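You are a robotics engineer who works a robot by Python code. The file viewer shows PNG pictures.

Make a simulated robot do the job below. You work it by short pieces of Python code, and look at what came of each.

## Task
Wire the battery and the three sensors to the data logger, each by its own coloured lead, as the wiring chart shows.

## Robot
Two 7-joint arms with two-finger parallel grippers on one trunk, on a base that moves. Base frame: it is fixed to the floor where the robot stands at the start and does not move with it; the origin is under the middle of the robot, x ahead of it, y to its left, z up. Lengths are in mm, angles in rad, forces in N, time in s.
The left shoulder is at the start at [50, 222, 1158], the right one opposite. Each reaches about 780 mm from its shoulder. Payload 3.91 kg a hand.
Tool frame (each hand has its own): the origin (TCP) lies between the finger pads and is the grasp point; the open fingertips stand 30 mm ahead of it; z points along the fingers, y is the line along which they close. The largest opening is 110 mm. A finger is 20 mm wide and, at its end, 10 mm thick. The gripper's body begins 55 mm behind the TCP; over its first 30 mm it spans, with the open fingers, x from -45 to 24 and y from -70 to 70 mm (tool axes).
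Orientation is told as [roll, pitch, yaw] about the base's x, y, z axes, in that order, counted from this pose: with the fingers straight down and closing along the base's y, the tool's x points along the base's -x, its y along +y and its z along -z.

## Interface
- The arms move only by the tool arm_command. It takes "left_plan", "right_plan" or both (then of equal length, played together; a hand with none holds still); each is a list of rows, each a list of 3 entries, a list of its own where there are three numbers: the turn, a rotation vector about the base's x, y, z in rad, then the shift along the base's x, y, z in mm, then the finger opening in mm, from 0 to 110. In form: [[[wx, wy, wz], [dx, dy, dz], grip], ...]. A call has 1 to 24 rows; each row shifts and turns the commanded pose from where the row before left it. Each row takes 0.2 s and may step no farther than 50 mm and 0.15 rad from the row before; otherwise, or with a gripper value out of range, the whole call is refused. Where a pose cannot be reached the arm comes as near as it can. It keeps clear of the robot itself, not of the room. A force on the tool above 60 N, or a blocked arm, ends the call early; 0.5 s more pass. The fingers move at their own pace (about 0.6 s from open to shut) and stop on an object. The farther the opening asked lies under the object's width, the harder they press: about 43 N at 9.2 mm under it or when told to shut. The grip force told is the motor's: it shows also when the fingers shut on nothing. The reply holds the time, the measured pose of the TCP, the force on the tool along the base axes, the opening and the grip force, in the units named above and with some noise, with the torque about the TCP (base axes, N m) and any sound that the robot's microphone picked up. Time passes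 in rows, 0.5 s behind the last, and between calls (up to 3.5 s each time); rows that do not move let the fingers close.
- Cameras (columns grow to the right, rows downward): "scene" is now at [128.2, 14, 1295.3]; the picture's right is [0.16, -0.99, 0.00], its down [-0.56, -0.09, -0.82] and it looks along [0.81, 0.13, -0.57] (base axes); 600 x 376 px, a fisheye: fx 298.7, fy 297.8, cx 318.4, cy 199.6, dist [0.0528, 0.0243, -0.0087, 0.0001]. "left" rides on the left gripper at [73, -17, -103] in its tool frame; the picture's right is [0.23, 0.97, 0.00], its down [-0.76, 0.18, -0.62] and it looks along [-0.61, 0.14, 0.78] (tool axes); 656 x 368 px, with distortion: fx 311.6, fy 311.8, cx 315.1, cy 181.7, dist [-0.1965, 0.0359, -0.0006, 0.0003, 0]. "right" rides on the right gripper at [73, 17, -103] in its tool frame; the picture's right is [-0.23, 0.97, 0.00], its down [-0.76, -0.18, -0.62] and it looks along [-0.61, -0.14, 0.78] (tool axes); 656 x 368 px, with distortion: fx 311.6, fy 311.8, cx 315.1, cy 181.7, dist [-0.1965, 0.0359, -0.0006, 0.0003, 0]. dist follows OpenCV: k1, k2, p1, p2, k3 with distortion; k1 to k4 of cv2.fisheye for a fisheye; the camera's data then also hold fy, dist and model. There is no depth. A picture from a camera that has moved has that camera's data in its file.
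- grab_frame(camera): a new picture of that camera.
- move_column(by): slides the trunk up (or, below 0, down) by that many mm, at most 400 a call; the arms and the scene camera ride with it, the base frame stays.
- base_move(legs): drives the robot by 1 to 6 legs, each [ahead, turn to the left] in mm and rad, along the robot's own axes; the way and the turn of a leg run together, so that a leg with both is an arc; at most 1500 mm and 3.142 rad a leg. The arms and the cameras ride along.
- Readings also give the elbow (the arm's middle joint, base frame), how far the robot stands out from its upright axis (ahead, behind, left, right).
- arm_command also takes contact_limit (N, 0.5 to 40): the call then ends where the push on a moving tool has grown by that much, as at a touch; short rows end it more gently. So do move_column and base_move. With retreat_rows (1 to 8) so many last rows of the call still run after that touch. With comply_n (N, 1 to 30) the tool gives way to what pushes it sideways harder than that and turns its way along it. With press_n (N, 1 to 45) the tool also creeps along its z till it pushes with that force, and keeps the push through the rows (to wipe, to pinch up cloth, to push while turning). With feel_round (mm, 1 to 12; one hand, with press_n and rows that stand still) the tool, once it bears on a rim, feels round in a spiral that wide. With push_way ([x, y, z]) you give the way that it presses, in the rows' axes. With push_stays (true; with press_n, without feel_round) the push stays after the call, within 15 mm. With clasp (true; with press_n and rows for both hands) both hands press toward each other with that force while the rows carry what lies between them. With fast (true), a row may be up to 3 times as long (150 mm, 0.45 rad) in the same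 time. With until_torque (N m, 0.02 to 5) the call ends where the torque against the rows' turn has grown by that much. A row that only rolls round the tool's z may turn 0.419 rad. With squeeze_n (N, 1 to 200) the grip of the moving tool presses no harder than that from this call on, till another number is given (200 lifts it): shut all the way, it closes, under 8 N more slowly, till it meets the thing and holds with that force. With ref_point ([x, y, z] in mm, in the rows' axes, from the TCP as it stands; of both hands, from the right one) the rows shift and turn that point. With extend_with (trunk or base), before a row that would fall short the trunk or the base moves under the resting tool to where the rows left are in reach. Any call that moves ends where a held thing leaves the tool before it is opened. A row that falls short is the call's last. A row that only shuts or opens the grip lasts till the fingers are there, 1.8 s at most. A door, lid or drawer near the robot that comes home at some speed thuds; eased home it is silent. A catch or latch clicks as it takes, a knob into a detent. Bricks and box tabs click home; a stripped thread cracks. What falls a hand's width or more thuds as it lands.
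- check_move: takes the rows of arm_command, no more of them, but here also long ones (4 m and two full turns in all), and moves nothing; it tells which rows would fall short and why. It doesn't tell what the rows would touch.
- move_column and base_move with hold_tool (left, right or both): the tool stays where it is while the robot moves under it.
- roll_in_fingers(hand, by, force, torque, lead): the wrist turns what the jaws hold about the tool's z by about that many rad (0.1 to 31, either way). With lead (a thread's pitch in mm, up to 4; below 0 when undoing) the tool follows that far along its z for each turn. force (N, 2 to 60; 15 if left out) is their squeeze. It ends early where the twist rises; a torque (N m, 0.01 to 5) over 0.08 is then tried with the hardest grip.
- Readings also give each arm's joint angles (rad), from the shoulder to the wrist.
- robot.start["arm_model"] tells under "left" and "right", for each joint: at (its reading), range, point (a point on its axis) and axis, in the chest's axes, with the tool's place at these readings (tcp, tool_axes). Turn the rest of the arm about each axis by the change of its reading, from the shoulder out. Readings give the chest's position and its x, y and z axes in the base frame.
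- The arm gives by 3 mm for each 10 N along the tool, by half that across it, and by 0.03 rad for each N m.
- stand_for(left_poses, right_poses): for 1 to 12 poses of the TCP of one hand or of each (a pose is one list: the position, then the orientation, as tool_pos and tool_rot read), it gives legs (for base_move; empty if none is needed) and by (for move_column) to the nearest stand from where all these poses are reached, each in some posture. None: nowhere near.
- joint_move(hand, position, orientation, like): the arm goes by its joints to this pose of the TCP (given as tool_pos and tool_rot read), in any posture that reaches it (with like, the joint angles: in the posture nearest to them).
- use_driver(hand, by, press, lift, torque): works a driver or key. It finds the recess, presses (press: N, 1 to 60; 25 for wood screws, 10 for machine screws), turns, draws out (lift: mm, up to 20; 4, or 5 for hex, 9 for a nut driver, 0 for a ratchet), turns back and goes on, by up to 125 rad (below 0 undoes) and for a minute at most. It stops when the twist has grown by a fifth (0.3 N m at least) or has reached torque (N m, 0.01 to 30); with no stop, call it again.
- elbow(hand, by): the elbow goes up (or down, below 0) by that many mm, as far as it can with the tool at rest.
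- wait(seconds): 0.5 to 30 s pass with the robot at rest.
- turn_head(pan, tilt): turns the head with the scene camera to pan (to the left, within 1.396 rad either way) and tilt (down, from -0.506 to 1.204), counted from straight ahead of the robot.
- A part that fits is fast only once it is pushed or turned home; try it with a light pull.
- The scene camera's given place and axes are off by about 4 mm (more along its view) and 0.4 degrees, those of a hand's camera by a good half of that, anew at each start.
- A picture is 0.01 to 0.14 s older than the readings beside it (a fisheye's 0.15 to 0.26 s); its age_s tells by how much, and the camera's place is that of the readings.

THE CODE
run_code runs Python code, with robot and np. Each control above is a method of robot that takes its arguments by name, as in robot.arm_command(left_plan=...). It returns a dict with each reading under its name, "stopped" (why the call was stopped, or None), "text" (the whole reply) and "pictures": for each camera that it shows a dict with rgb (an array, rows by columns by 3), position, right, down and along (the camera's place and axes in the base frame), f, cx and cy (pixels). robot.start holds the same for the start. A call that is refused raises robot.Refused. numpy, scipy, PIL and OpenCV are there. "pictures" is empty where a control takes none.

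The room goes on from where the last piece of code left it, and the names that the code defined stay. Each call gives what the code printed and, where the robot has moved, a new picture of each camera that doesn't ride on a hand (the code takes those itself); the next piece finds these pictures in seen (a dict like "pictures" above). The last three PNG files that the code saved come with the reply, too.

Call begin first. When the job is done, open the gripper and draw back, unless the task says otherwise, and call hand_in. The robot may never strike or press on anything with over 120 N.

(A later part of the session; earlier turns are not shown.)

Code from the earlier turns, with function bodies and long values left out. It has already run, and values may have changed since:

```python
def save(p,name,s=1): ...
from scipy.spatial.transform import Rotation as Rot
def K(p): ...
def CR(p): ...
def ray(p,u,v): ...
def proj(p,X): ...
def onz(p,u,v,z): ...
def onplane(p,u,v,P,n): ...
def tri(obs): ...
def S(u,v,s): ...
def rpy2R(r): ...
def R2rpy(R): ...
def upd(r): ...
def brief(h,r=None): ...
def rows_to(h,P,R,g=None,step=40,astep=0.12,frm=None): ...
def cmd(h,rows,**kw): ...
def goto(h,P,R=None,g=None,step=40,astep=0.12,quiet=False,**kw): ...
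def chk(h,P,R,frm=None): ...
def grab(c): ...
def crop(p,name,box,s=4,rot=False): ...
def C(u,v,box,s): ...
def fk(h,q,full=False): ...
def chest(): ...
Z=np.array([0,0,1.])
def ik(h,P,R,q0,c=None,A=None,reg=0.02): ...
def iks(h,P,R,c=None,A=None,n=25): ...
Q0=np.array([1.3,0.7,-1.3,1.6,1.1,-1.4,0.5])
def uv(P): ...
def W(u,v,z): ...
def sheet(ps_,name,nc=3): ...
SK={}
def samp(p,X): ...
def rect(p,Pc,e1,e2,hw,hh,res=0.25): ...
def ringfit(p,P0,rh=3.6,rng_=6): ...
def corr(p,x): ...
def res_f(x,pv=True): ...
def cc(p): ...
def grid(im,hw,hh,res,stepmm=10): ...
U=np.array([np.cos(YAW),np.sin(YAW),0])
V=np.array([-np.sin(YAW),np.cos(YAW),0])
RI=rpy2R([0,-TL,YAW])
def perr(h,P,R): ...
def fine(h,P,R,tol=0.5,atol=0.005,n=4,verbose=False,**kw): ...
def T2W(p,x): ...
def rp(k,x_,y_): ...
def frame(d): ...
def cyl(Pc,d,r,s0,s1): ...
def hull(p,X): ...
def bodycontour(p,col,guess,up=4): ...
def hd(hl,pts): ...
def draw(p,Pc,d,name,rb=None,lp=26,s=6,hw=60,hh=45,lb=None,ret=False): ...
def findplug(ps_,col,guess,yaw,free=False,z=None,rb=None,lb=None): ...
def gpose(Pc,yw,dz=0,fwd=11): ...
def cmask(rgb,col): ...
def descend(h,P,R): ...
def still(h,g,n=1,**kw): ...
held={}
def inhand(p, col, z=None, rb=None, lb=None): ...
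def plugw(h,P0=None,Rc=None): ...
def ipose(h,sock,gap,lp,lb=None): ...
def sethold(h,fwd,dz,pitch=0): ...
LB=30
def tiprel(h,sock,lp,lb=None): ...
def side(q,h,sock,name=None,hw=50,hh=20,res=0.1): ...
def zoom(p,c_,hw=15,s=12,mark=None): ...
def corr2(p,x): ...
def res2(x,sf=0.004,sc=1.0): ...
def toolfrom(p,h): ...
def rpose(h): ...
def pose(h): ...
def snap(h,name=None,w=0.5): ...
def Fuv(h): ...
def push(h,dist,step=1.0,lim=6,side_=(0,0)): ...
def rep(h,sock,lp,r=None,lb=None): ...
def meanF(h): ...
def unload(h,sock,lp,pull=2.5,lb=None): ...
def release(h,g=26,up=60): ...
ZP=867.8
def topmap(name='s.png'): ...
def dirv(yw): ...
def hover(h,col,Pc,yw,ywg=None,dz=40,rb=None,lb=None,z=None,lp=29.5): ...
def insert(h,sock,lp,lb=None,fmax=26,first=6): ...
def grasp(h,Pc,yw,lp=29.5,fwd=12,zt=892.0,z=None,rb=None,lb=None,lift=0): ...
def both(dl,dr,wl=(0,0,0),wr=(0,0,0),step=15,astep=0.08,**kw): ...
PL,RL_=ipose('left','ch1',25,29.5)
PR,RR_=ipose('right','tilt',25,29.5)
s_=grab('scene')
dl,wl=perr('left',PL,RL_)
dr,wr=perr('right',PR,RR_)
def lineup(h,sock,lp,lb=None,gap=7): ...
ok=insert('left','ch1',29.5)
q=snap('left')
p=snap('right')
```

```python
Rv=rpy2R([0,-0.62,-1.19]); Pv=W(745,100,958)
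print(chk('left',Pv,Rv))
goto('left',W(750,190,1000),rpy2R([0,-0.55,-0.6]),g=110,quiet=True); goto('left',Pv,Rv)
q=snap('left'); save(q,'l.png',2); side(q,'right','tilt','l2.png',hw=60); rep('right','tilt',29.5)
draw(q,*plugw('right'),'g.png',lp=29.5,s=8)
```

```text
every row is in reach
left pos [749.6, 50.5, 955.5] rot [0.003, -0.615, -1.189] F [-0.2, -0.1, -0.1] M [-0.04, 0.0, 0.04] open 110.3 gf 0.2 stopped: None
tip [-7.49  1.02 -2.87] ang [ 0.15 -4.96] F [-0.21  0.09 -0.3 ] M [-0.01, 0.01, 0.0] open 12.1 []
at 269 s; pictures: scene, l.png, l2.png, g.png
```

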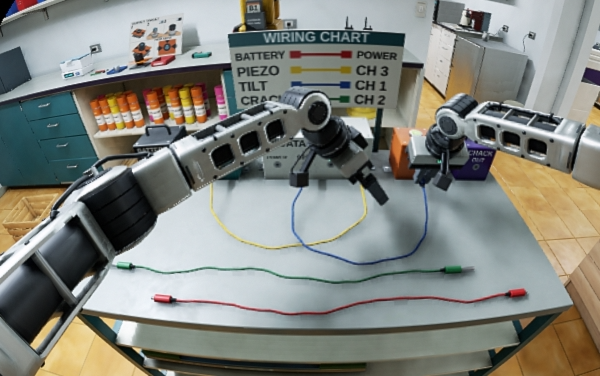

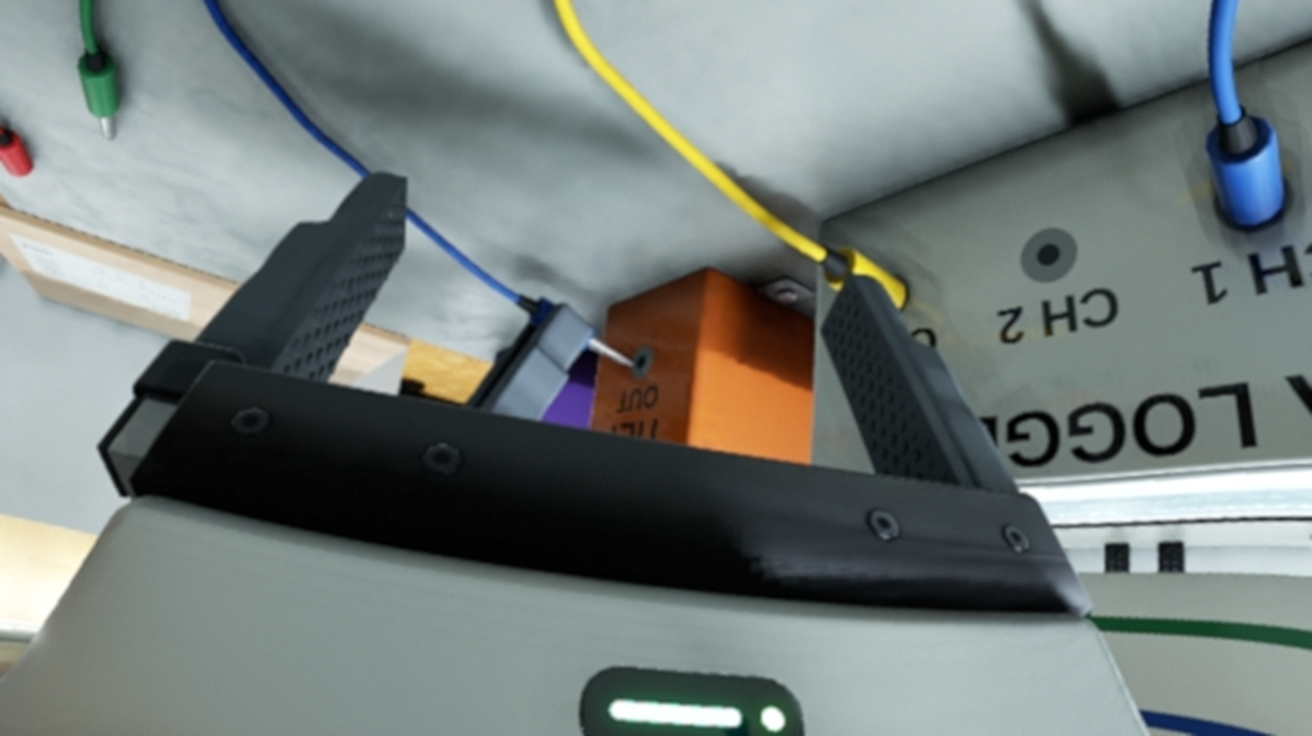

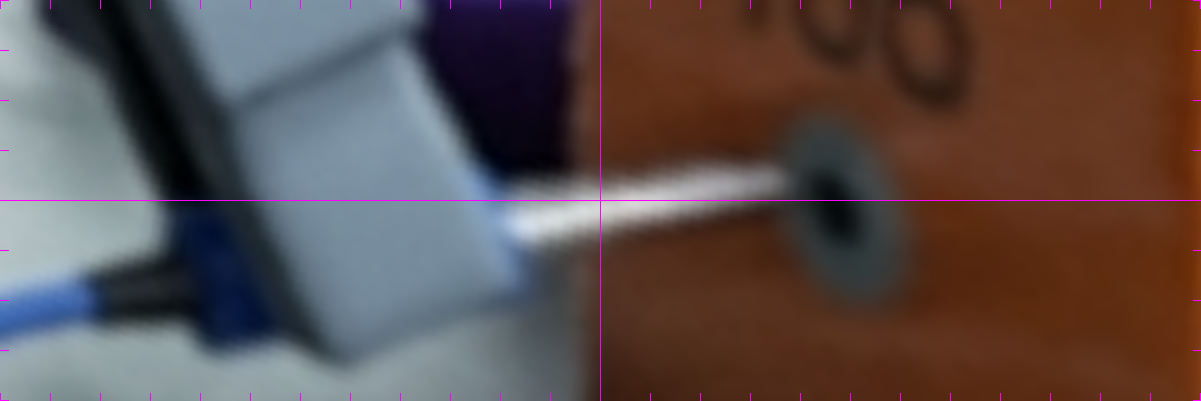

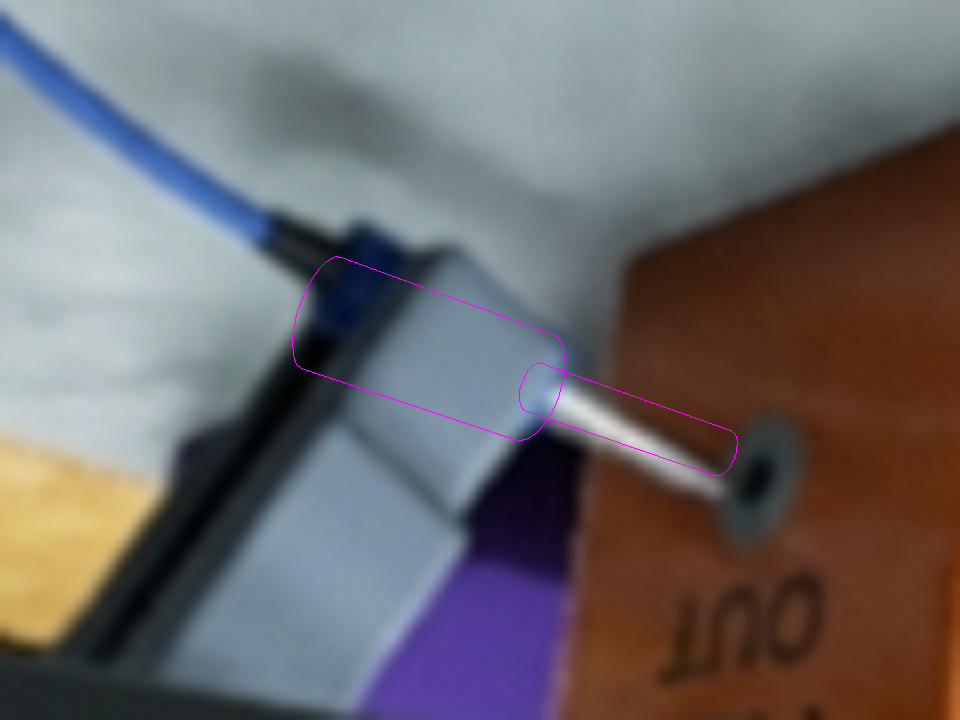

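```python
def sethold_w(h,sock,du,dz,pitch):
    P0,Rc=pose(h); pc,dd=plugw(h,P0,Rc); cen=SK[sock]+U*du+Z*dz; cen=cen+V*((pc-cen)@V)
    d=U*np.cos(pitch)+Z*np.sin(pitch); c_=Rc.T@(cen-P0); c_[1]=0; d=Rc.T@d; d[1]=0; held[h]=(c_,d/np.linalg.norm(d)); print(held[h])
sethold_w('right','tilt',-49.8,-5.0,0.157)
P,R=ipose('right','tilt',10,29.5); print(uv(P),R2rpy(R),chk('right',P,R))
goto('right',P,R,step=3,astep=0.03)
lineup('right','tilt',29.5)
q=snap('left'); side(q,'right','tilt','l2.png',hw=60); p=snap('right'); rep('right','tilt',29.5)
sheet([draw(q,*plugw('right'),None,lp=29.5,s=8,ret=True),draw(p,*plugw('right'),None,lp=29.5,s=8,ret=True)],'g.png',2)
```

```text
(array([-0.61,  0.  , 30.27]), array([-0.96,  0.  ,  0.28]))
[794.45 -51.3  933.64] [ 0.   -0.28 -0.07] every row is in reach
right pos [789.8, -103.9, 933.9] rot [-0.002, -0.285, -0.067] F [0.0, -1.0, -0.1] M [0.01, 0.0, -0.03] open 12.1 gf 41.9 stopped: None
tip [-5.79  0.14  0.18] ang [-0.85 -1.88] F [ 0.02 -0.3   0.3 ] M [-0.01, -0.03, 0.0] open 12.1 []
tip [-5.93  0.35 -0.  ] ang [-0.67 -3.06] F [-0.18 -0.31 -0.3 ] M [-0.01, 0.04, 0.03] open 12.1 []
at 273 s; pictures: scene, l2.png, g.png
```

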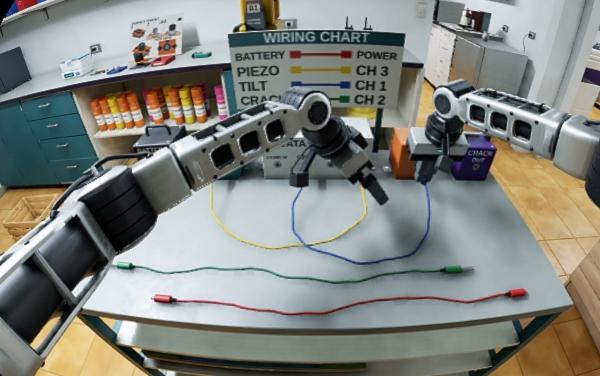

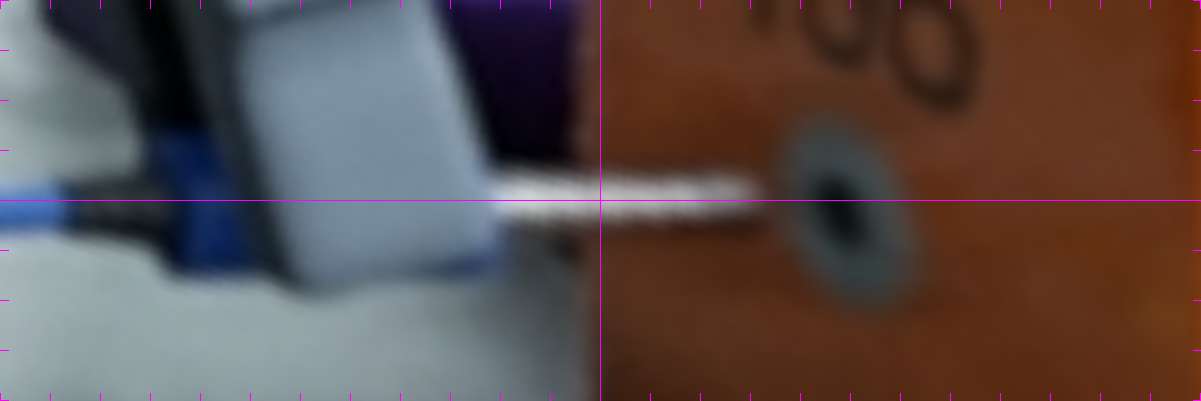

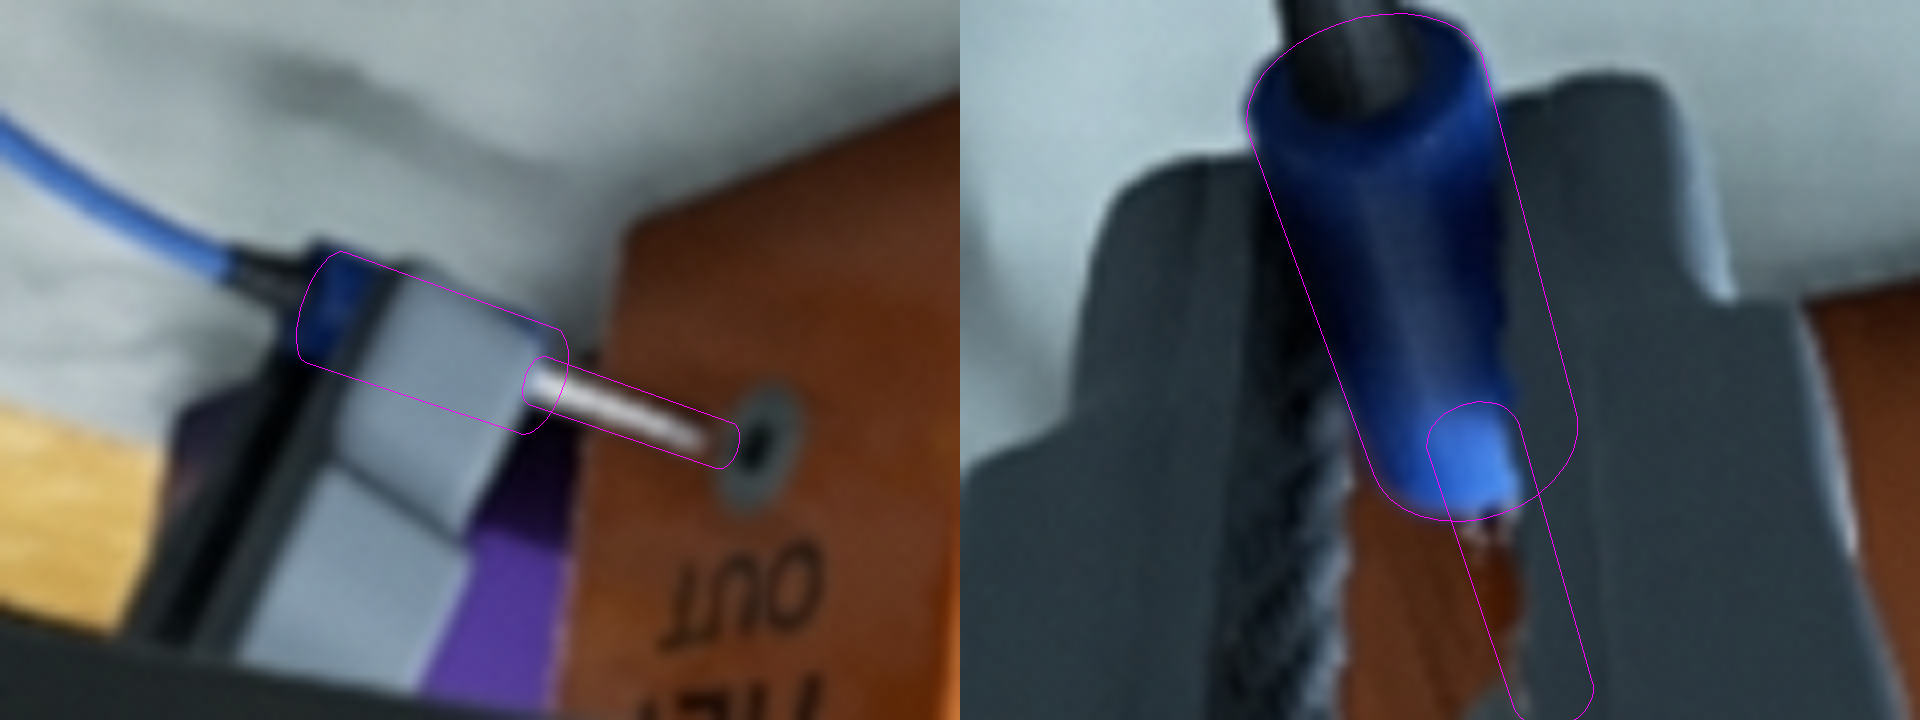

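```python
P0,Rc=pose('right'); c_,d=held['right']; held['right']=(c_+Rc.T@(-U*1.8+Z*0.8),d)
ok=insert('right','tilt',29.5); print(ok)
q=snap('left'); im1=side(q,'right','tilt',hw=60)
if ok:
    unload('right','tilt',29.5); release('right')
q=snap('left'); im2=side(q,'right','tilt',hw=60); sheet([im1,im2],'l2.png',1); p=snap('right'); save(p,'r.png',2)
```

```text
tip [ 4.43 -1.   -0.66] ang [-0.06 -4.77] F [ 0.3   0.02 -0.2 ] M [-0.02, 0.01, -0.01] open 12.1 []
tip [11.14 -0.63  0.63] ang [ 4.13 -8.52] F [-3.24  1.88 -1.9 ] M [0.04, 0.19, 0.05] open 12.1 []
tip [18.31 -0.6   0.65] ang [ 3.26 -8.6 ] F [-5.36  0.74 -0.7 ] M [0.05, 0.16, 0.04] open 12.1 []
tip [24.37  0.17 -0.09] ang [ -1.1  -13.06] F [-9.41 -0.24 -1.1 ] M [-0.01, 0.23, -0.01] open 12.1 []
tip [25.97 -0.23 -0.05] ang [ 1.1  -8.46] F [-8.08  0.85  1.1 ] M [0.02, 0.15, 0.01] open 12.1 []
tip [27.85  0.48 -0.21] ang [ 0.88 -8.21] F [-8.48 -0.58  1.3 ] M [0.02, 0.15, 0.01] open 12.1 []
tip [30.2  -0.39 -0.11] ang [ -0.11 -13.64] F [-11.13   0.04   0.3 ] M [0.02, 0.24, -0.07] open 12.1 ['heard: snap']
heard snap
tip [29.75  0.12 -1.18] ang [ -0.78 -21.72] F [-15.81  -0.38   0.2 ] M [0.02, 0.41, -0.04] open 12.1 []
True
tip [29.78  0.02 -0.4 ] ang [0.34 0.38] F [ 3.4   0.13 -0.9 ] M [-0.02, -0.01, -0.05] open 12.1 []
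None 26.4 [-0.12  0.29 -0.1 ]
right pos [800.1, -106.5, 992.8] rot [-0.001, -0.279, -0.068] F [-0.2, -0.2, 0.6] M [0.0, -0.01, -0.03] open 26.4 gf 0.0 stopped: None
at 293 s; pictures: scene, l2.png, r.png
```

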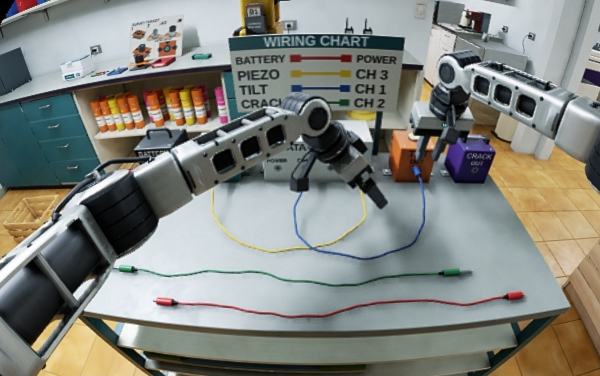

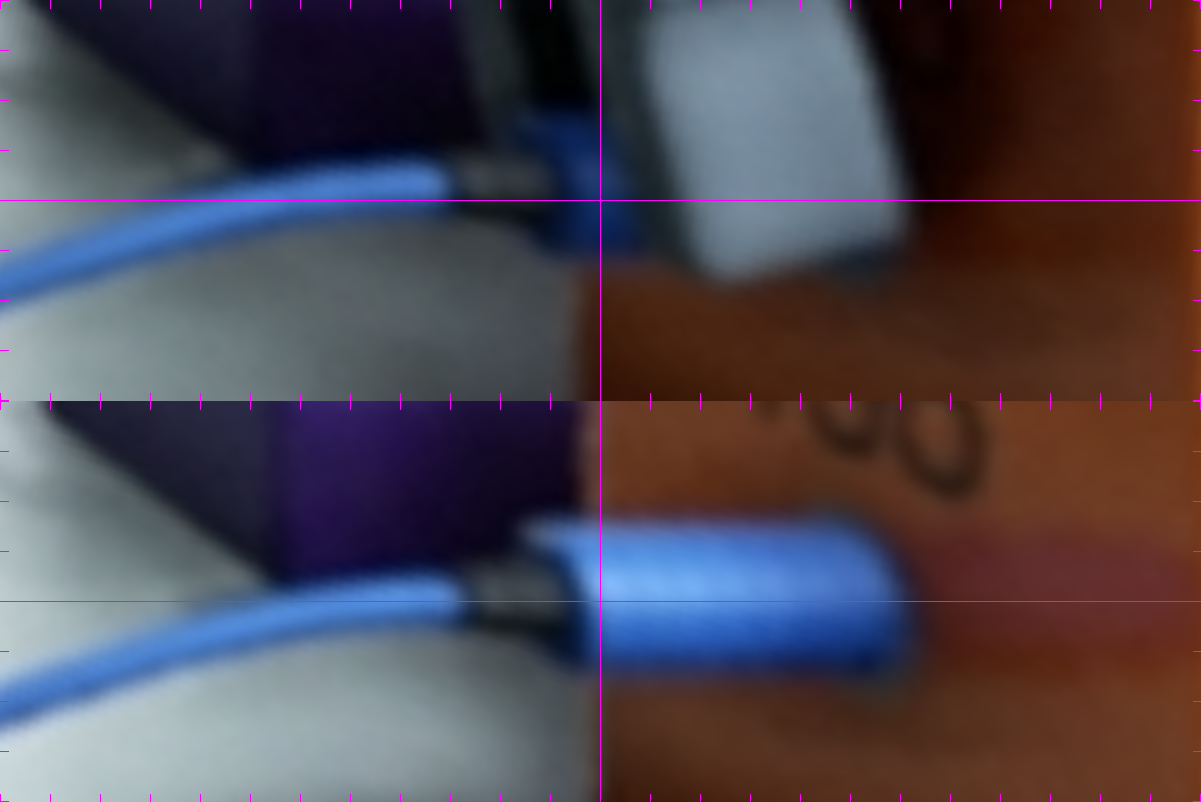

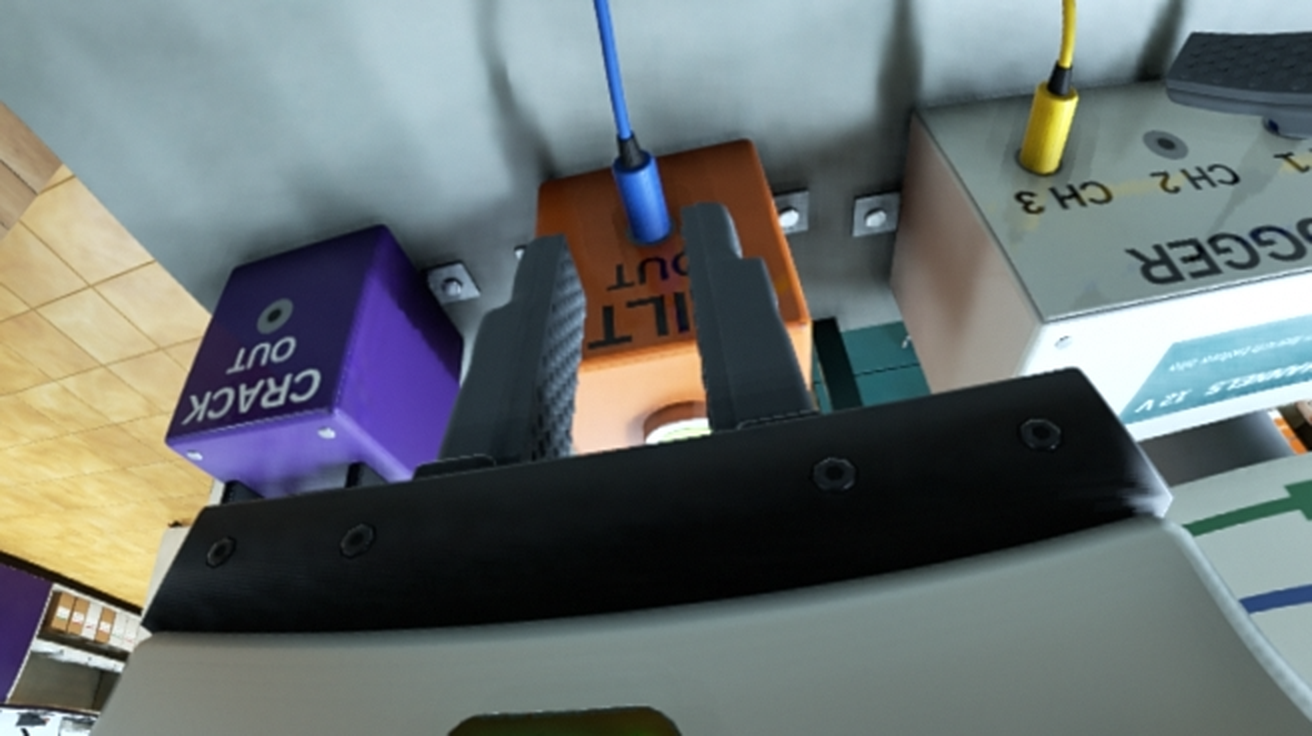

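```python
goto('left',W(700,260,1020),rpy2R([0,-0.5,-0.6]),g=36,quiet=True)
goto('left',W(570,550,965),RI)
goto('right',W(720,-55,1000),RI,g=36,quiet=True)
goto('right',W(570,-60,965),RI)
pa=snap('right'); PcR,ywR=findplug([pa],'g',W(580,-60,ZP),-1.64)
la=snap('left'); PcL,ywL=findplug([la],'g',W(580,550,ZP),1.5)
pb=hover('right','g',PcR,ywR); PcR,ywR=findplug([pa,pb],'g',PcR,ywR)
lb_=hover('left','g',PcL,ywL); PcL,ywL=findplug([la,lb_],'g',PcL,ywL)
sheet([draw(la,PcL,dirv(ywL),None,lp=29.5,ret=True),draw(pa,PcR,dirv(ywR),None,lp=29.5,ret=True),draw(lb_,PcL,dirv(ywL),None,lp=29.5,ret=True),draw(pb,PcR,dirv(ywR),None,lp=29.5,ret=True)],'h.png',2)
s_=topmap()
```

```text
left pos [606.4, 509.6, 962.4] rot [-0.001, -0.451, -0.068] F [0.5, -0.9, 0.3] M [0.0, -0.01, -0.04] open 36.0 gf 0.0 stopped: None
right pos [564.8, -97.8, 965.3] rot [-0.006, -0.449, -0.065] F [-0.3, 0.0, -0.1] M [0.02, 0.04, 0.0] open 36.7 gf 0.2 stopped: None
plug [582.12 -59.35 867.8 ] yaw -1.635 r,L 6.9 30 rms 0.64
plug [583.67 549.97 867.8 ] yaw 1.487 r,L 6.9 30 rms 0.53
every row is in reach
right pos [576.4, -84.7, 931.6] rot [0.0, -0.452, -1.635] F [0.0, -0.2, -0.1] M [-0.02, -0.01, 0.0] open 36.7 gf 0.1 stopped: None
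[1.587, 0.679, -1.777, 1.845, 1.351, -1.796, 2.728]
plug [583.76 -59.61 867.8 ] yaw -1.645 r,L 6.9 30 rms 1.94
every row is in reach
left pos [619.3, 496.3, 932.5] rot [0.005, -0.448, 1.482] F [-0.6, -0.5, 0.2] M [-0.02, -0.02, 0.0] open 36.0 gf 0.1 stopped: None
[1.199, 1.038, -1.288, 1.869, 1.056, -1.902, 2.302]
plug [584.4  550.13 867.8 ] yaw 1.484 r,L 6.9 30 rms 2.11
at 309 s; pictures: scene, h.png, s.png
```

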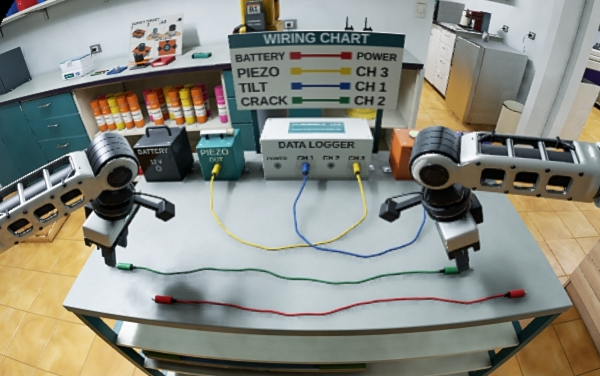

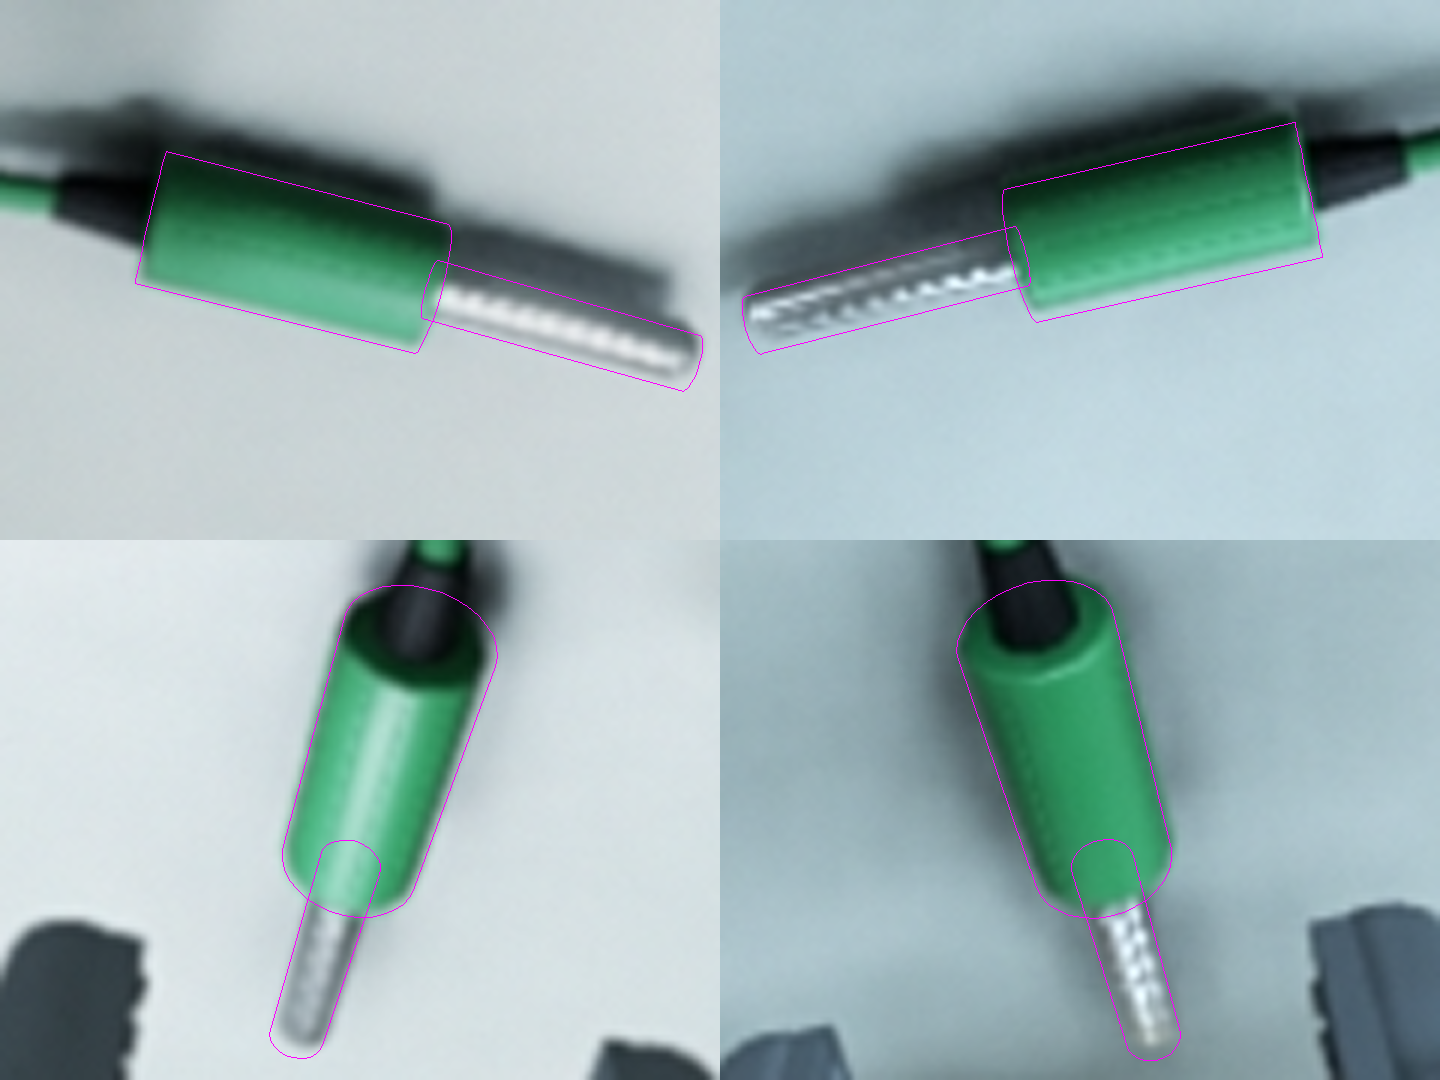

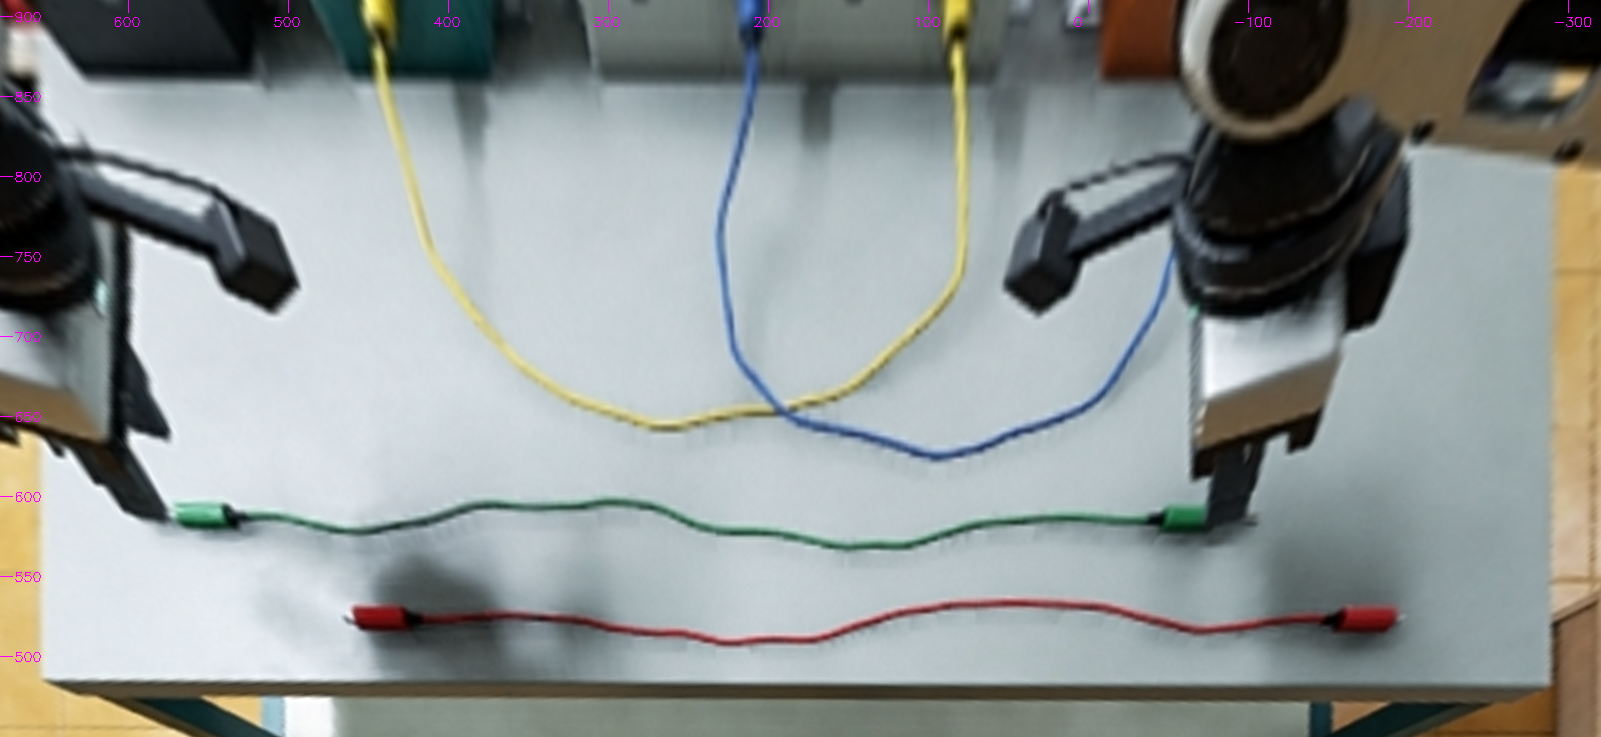

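```python
i2=grasp('right',PcR,ywR,zt=891.2); i1=grasp('left',PcL,ywL,zt=891.2)
both(Z*15-V*2,Z*15+V*2,step=5)
both(Z*100-V*16+U*20,Z*100+U*20,step=15)
p=snap('right'); q=snap('left')
sheet([i1,i2,draw(q,*plugw('left'),None,lp=29.5,s=8,ret=True),draw(p,*plugw('right'),None,lp=29.5,s=8,ret=True)],'g.png',2)
```

```text
err [-1.24 -1.2  -0.8 ] [-2.74 -5.25 -2.9 ] F [ 0.71 -0.15  2.3 ]
err [-1.2  -1.18 -0.7 ] [-2.4  -3.82 -2.68] F [-0.1  -1.51  2.1 ]
right pos [580.8, -87.1, 892.2] rot [-0.002, -0.447, -1.639] F [0.0, -0.1, 3.1] M [-0.03, -0.02, 0.02] open 12.2 gf 38.4 stopped: None
fwd 13.281551462746805 dz -24.093713455535408
err [-1.75 -2.2  -0.52] [ 0.14  3.15 -1.31] F [0.04 0.9  1.2 ]
STOP stopped in row 2 (left hand): the force on the tool changed by as much as was asked; the commanded pose now lies on the row's line, as far along as the tool got
err [-0.5  -1.58  0.26] [-0.81  0.97 -0.05] F [ 0.87  0.46 -0.5 ]
left pos [618.8, 496.2, 890.9] rot [0.0, -0.451, 1.487] F [-0.7, 0.3, 2.8] M [0.01, 0.05, -0.01] open 12.3 gf 37.1 stopped: None
fwd 12.56431894874936 dz -23.131659162045025
left pos [619.5, 495.1, 906.1] rot [0.0, -0.451, 1.487] F [0.4, 0.6, 0.3] M [-0.01, -0.06, 0.02] open 12.3 gf 37.5 stopped: None
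right pos [580.7, -83.8, 905.9] rot [-0.005, -0.448, -1.638] F [-1.0, 0.1, 0.3] M [0.0, -0.04, 0.01] open 12.2 gf 38.6 stopped: None
None
left pos [638.9, 476.6, 1005.5] rot [0.0, -0.449, 1.483] F [0.3, 0.3, 0.3] M [0.01, -0.02, -0.02] open 12.3 gf 37.2 stopped: None
right pos [599.4, -86.0, 1005.7] rot [-0.005, -0.446, -1.638] F [0.2, -0.4, -0.8] M [0.04, 0.0, 0.02] open 12.2 gf 37.8 stopped: None
None
at 325 s; pictures: scene, g.png
```

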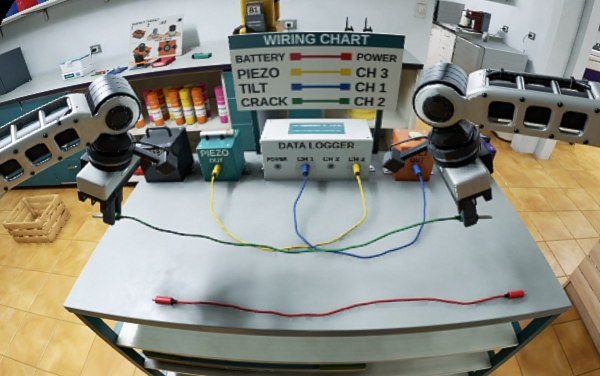

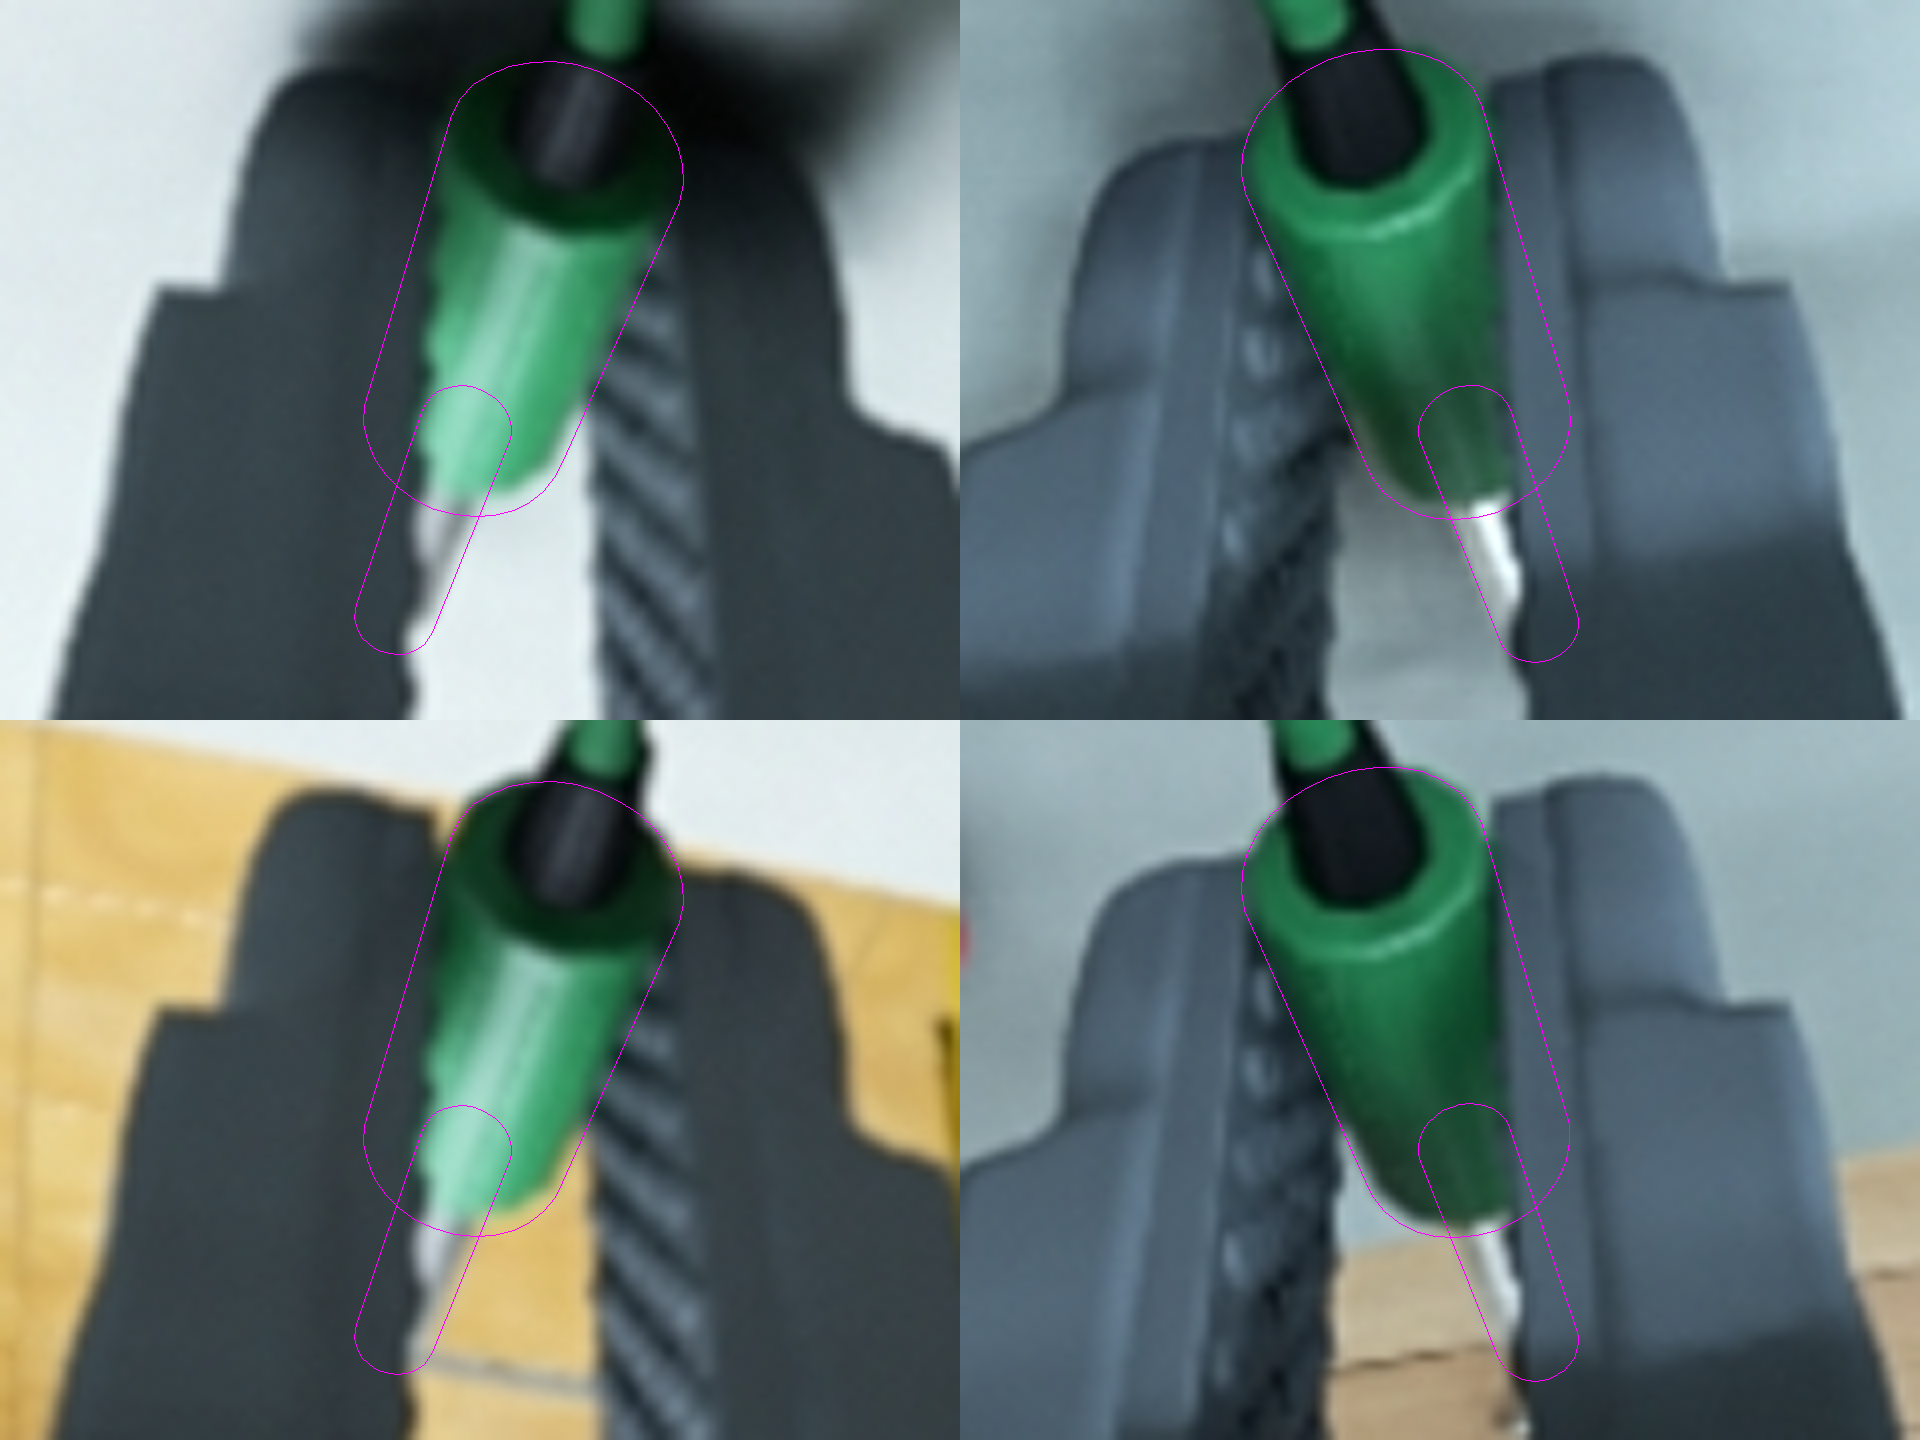

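```python
ROLL={'left':0.0,'right':0.0}
def ipose(h,sock,gap,lp,lb=None):
    lb=lb or LB
    c_,d=held[h]; y=np.array([0,1.,0]); y=y-d*(y@d); y/=np.linalg.norm(y)
    Rt=Rot.from_rotvec(U*ROLL[h]).as_matrix()@np.array([U,V,Z]).T@np.array([d,y,np.cross(d,y)])
    return SK[sock]-U*(gap+lp+lb/2)-Rt@c_,Rt
P0,Rc=pose('left'); c_,d=held['left']; held['left']=(c_+Rc.T@(-Z*0.6),d)
for rl in(0,-0.3,-0.4):
    ROLL['left']=rl; P,R=ipose('left','ch2',-38,29.5); q_,e,m=ik('left',P,R,Q0); print(rl,q_,round(e,1),round(m,2))
P,R=ipose('right','crack',-38,29.5); print(ik('right',P,R,Q0))
P,R=ipose('left','ch1',-38,29.5); ROLL['left']=0;P,R=ipose('left','ch1',-38,29.5); print('ch1',ik('left',P,R,Q0))
```

```text
0 [ 1.43 -0.36 -1.31  0.14  1.01 -1.05  0.57] 13.9 0.04
-0.3 [ 1.39 -0.18 -1.27  0.33  1.24 -0.98  0.56] 0.0 0.22
-0.4 [ 1.36 -0.09 -1.26  0.46  1.29 -0.94  0.59] 0.0 0.31
(array([ 1.33,  0.51, -1.02,  0.5 ,  1.13, -1.13, -0.08]), np.float64(0.005879454393214954), np.float64(0.46286387598014844))
ch1 (array([ 1.42, -0.16, -1.33,  0.36,  1.03, -1.13,  0.58]), np.float64(0.035471717279895856), np.float64(0.2410625950570037))
at 325 s; pictures: none, as the robot has not moved
```

```python
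ROLL['left']=-0.35
both(U*100-V*40,U*100-V*30,step=20)
PL,RL_=ipose('left','ch2',25,29.5); PR,RR_=ipose('right','crack',25,29.5)
dl,wl=perr('left',PL+35*Z,RL_); dr,wr=perr('right',PR+35*Z,RR_)
print(uv(dl),wl,uv(dr),wr)
print(chk('left',PL+35*Z,RL_),chk('right',PR+35*Z,RR_))
both(dl,dr,wl,wr,step=20,astep=0.09)
s_=grab('scene'); crop(s_,'s.png',(80,100,540,340),4)
p=snap('right'); q=snap('left'); sheet([q,p],'h.png',2)
sheet([draw(q,*plugw('left'),None,lp=29.5,s=8,ret=True),draw(p,*plugw('right'),None,lp=29.5,s=8,ret=True)],'g.png',2)
```

```text
left pos [735.0, 430.5, 1005.6] rot [-0.001, -0.451, 1.485] F [-1.1, 0.4, 0.5] M [0.02, -0.01, 0.0] open 12.3 gf 37.7 stopped: None
right pos [699.3, -122.4, 1006.9] rot [-0.003, -0.446, -1.638] F [-0.3, 0.4, -0.9] M [0.02, -0.02, 0.0] open 12.2 gf 38.5 stopped: None
None
[  71.77 -321.49  -42.46] [-0.29 -0.25 -1.54] [  70.89 -137.2   -44.37] [ 0.   -0.    1.57]
every row is in reach every row is in reach
left pos [786.5, 105.6, 961.3] rot [-0.385, -0.425, 0.094] F [-0.5, 0.6, 1.0] M [-0.01, -0.04, -0.01] open 12.3 gf 37.7 stopped: None
right pos [758.0, -263.1, 962.0] rot [0.002, -0.452, -0.07] F [0.1, 0.2, 1.1] M [-0.02, 0.03, -0.01] open 12.2 gf 38.3 stopped: None
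None
at 331 s; pictures: scene, s.png, h.png, g.png
```

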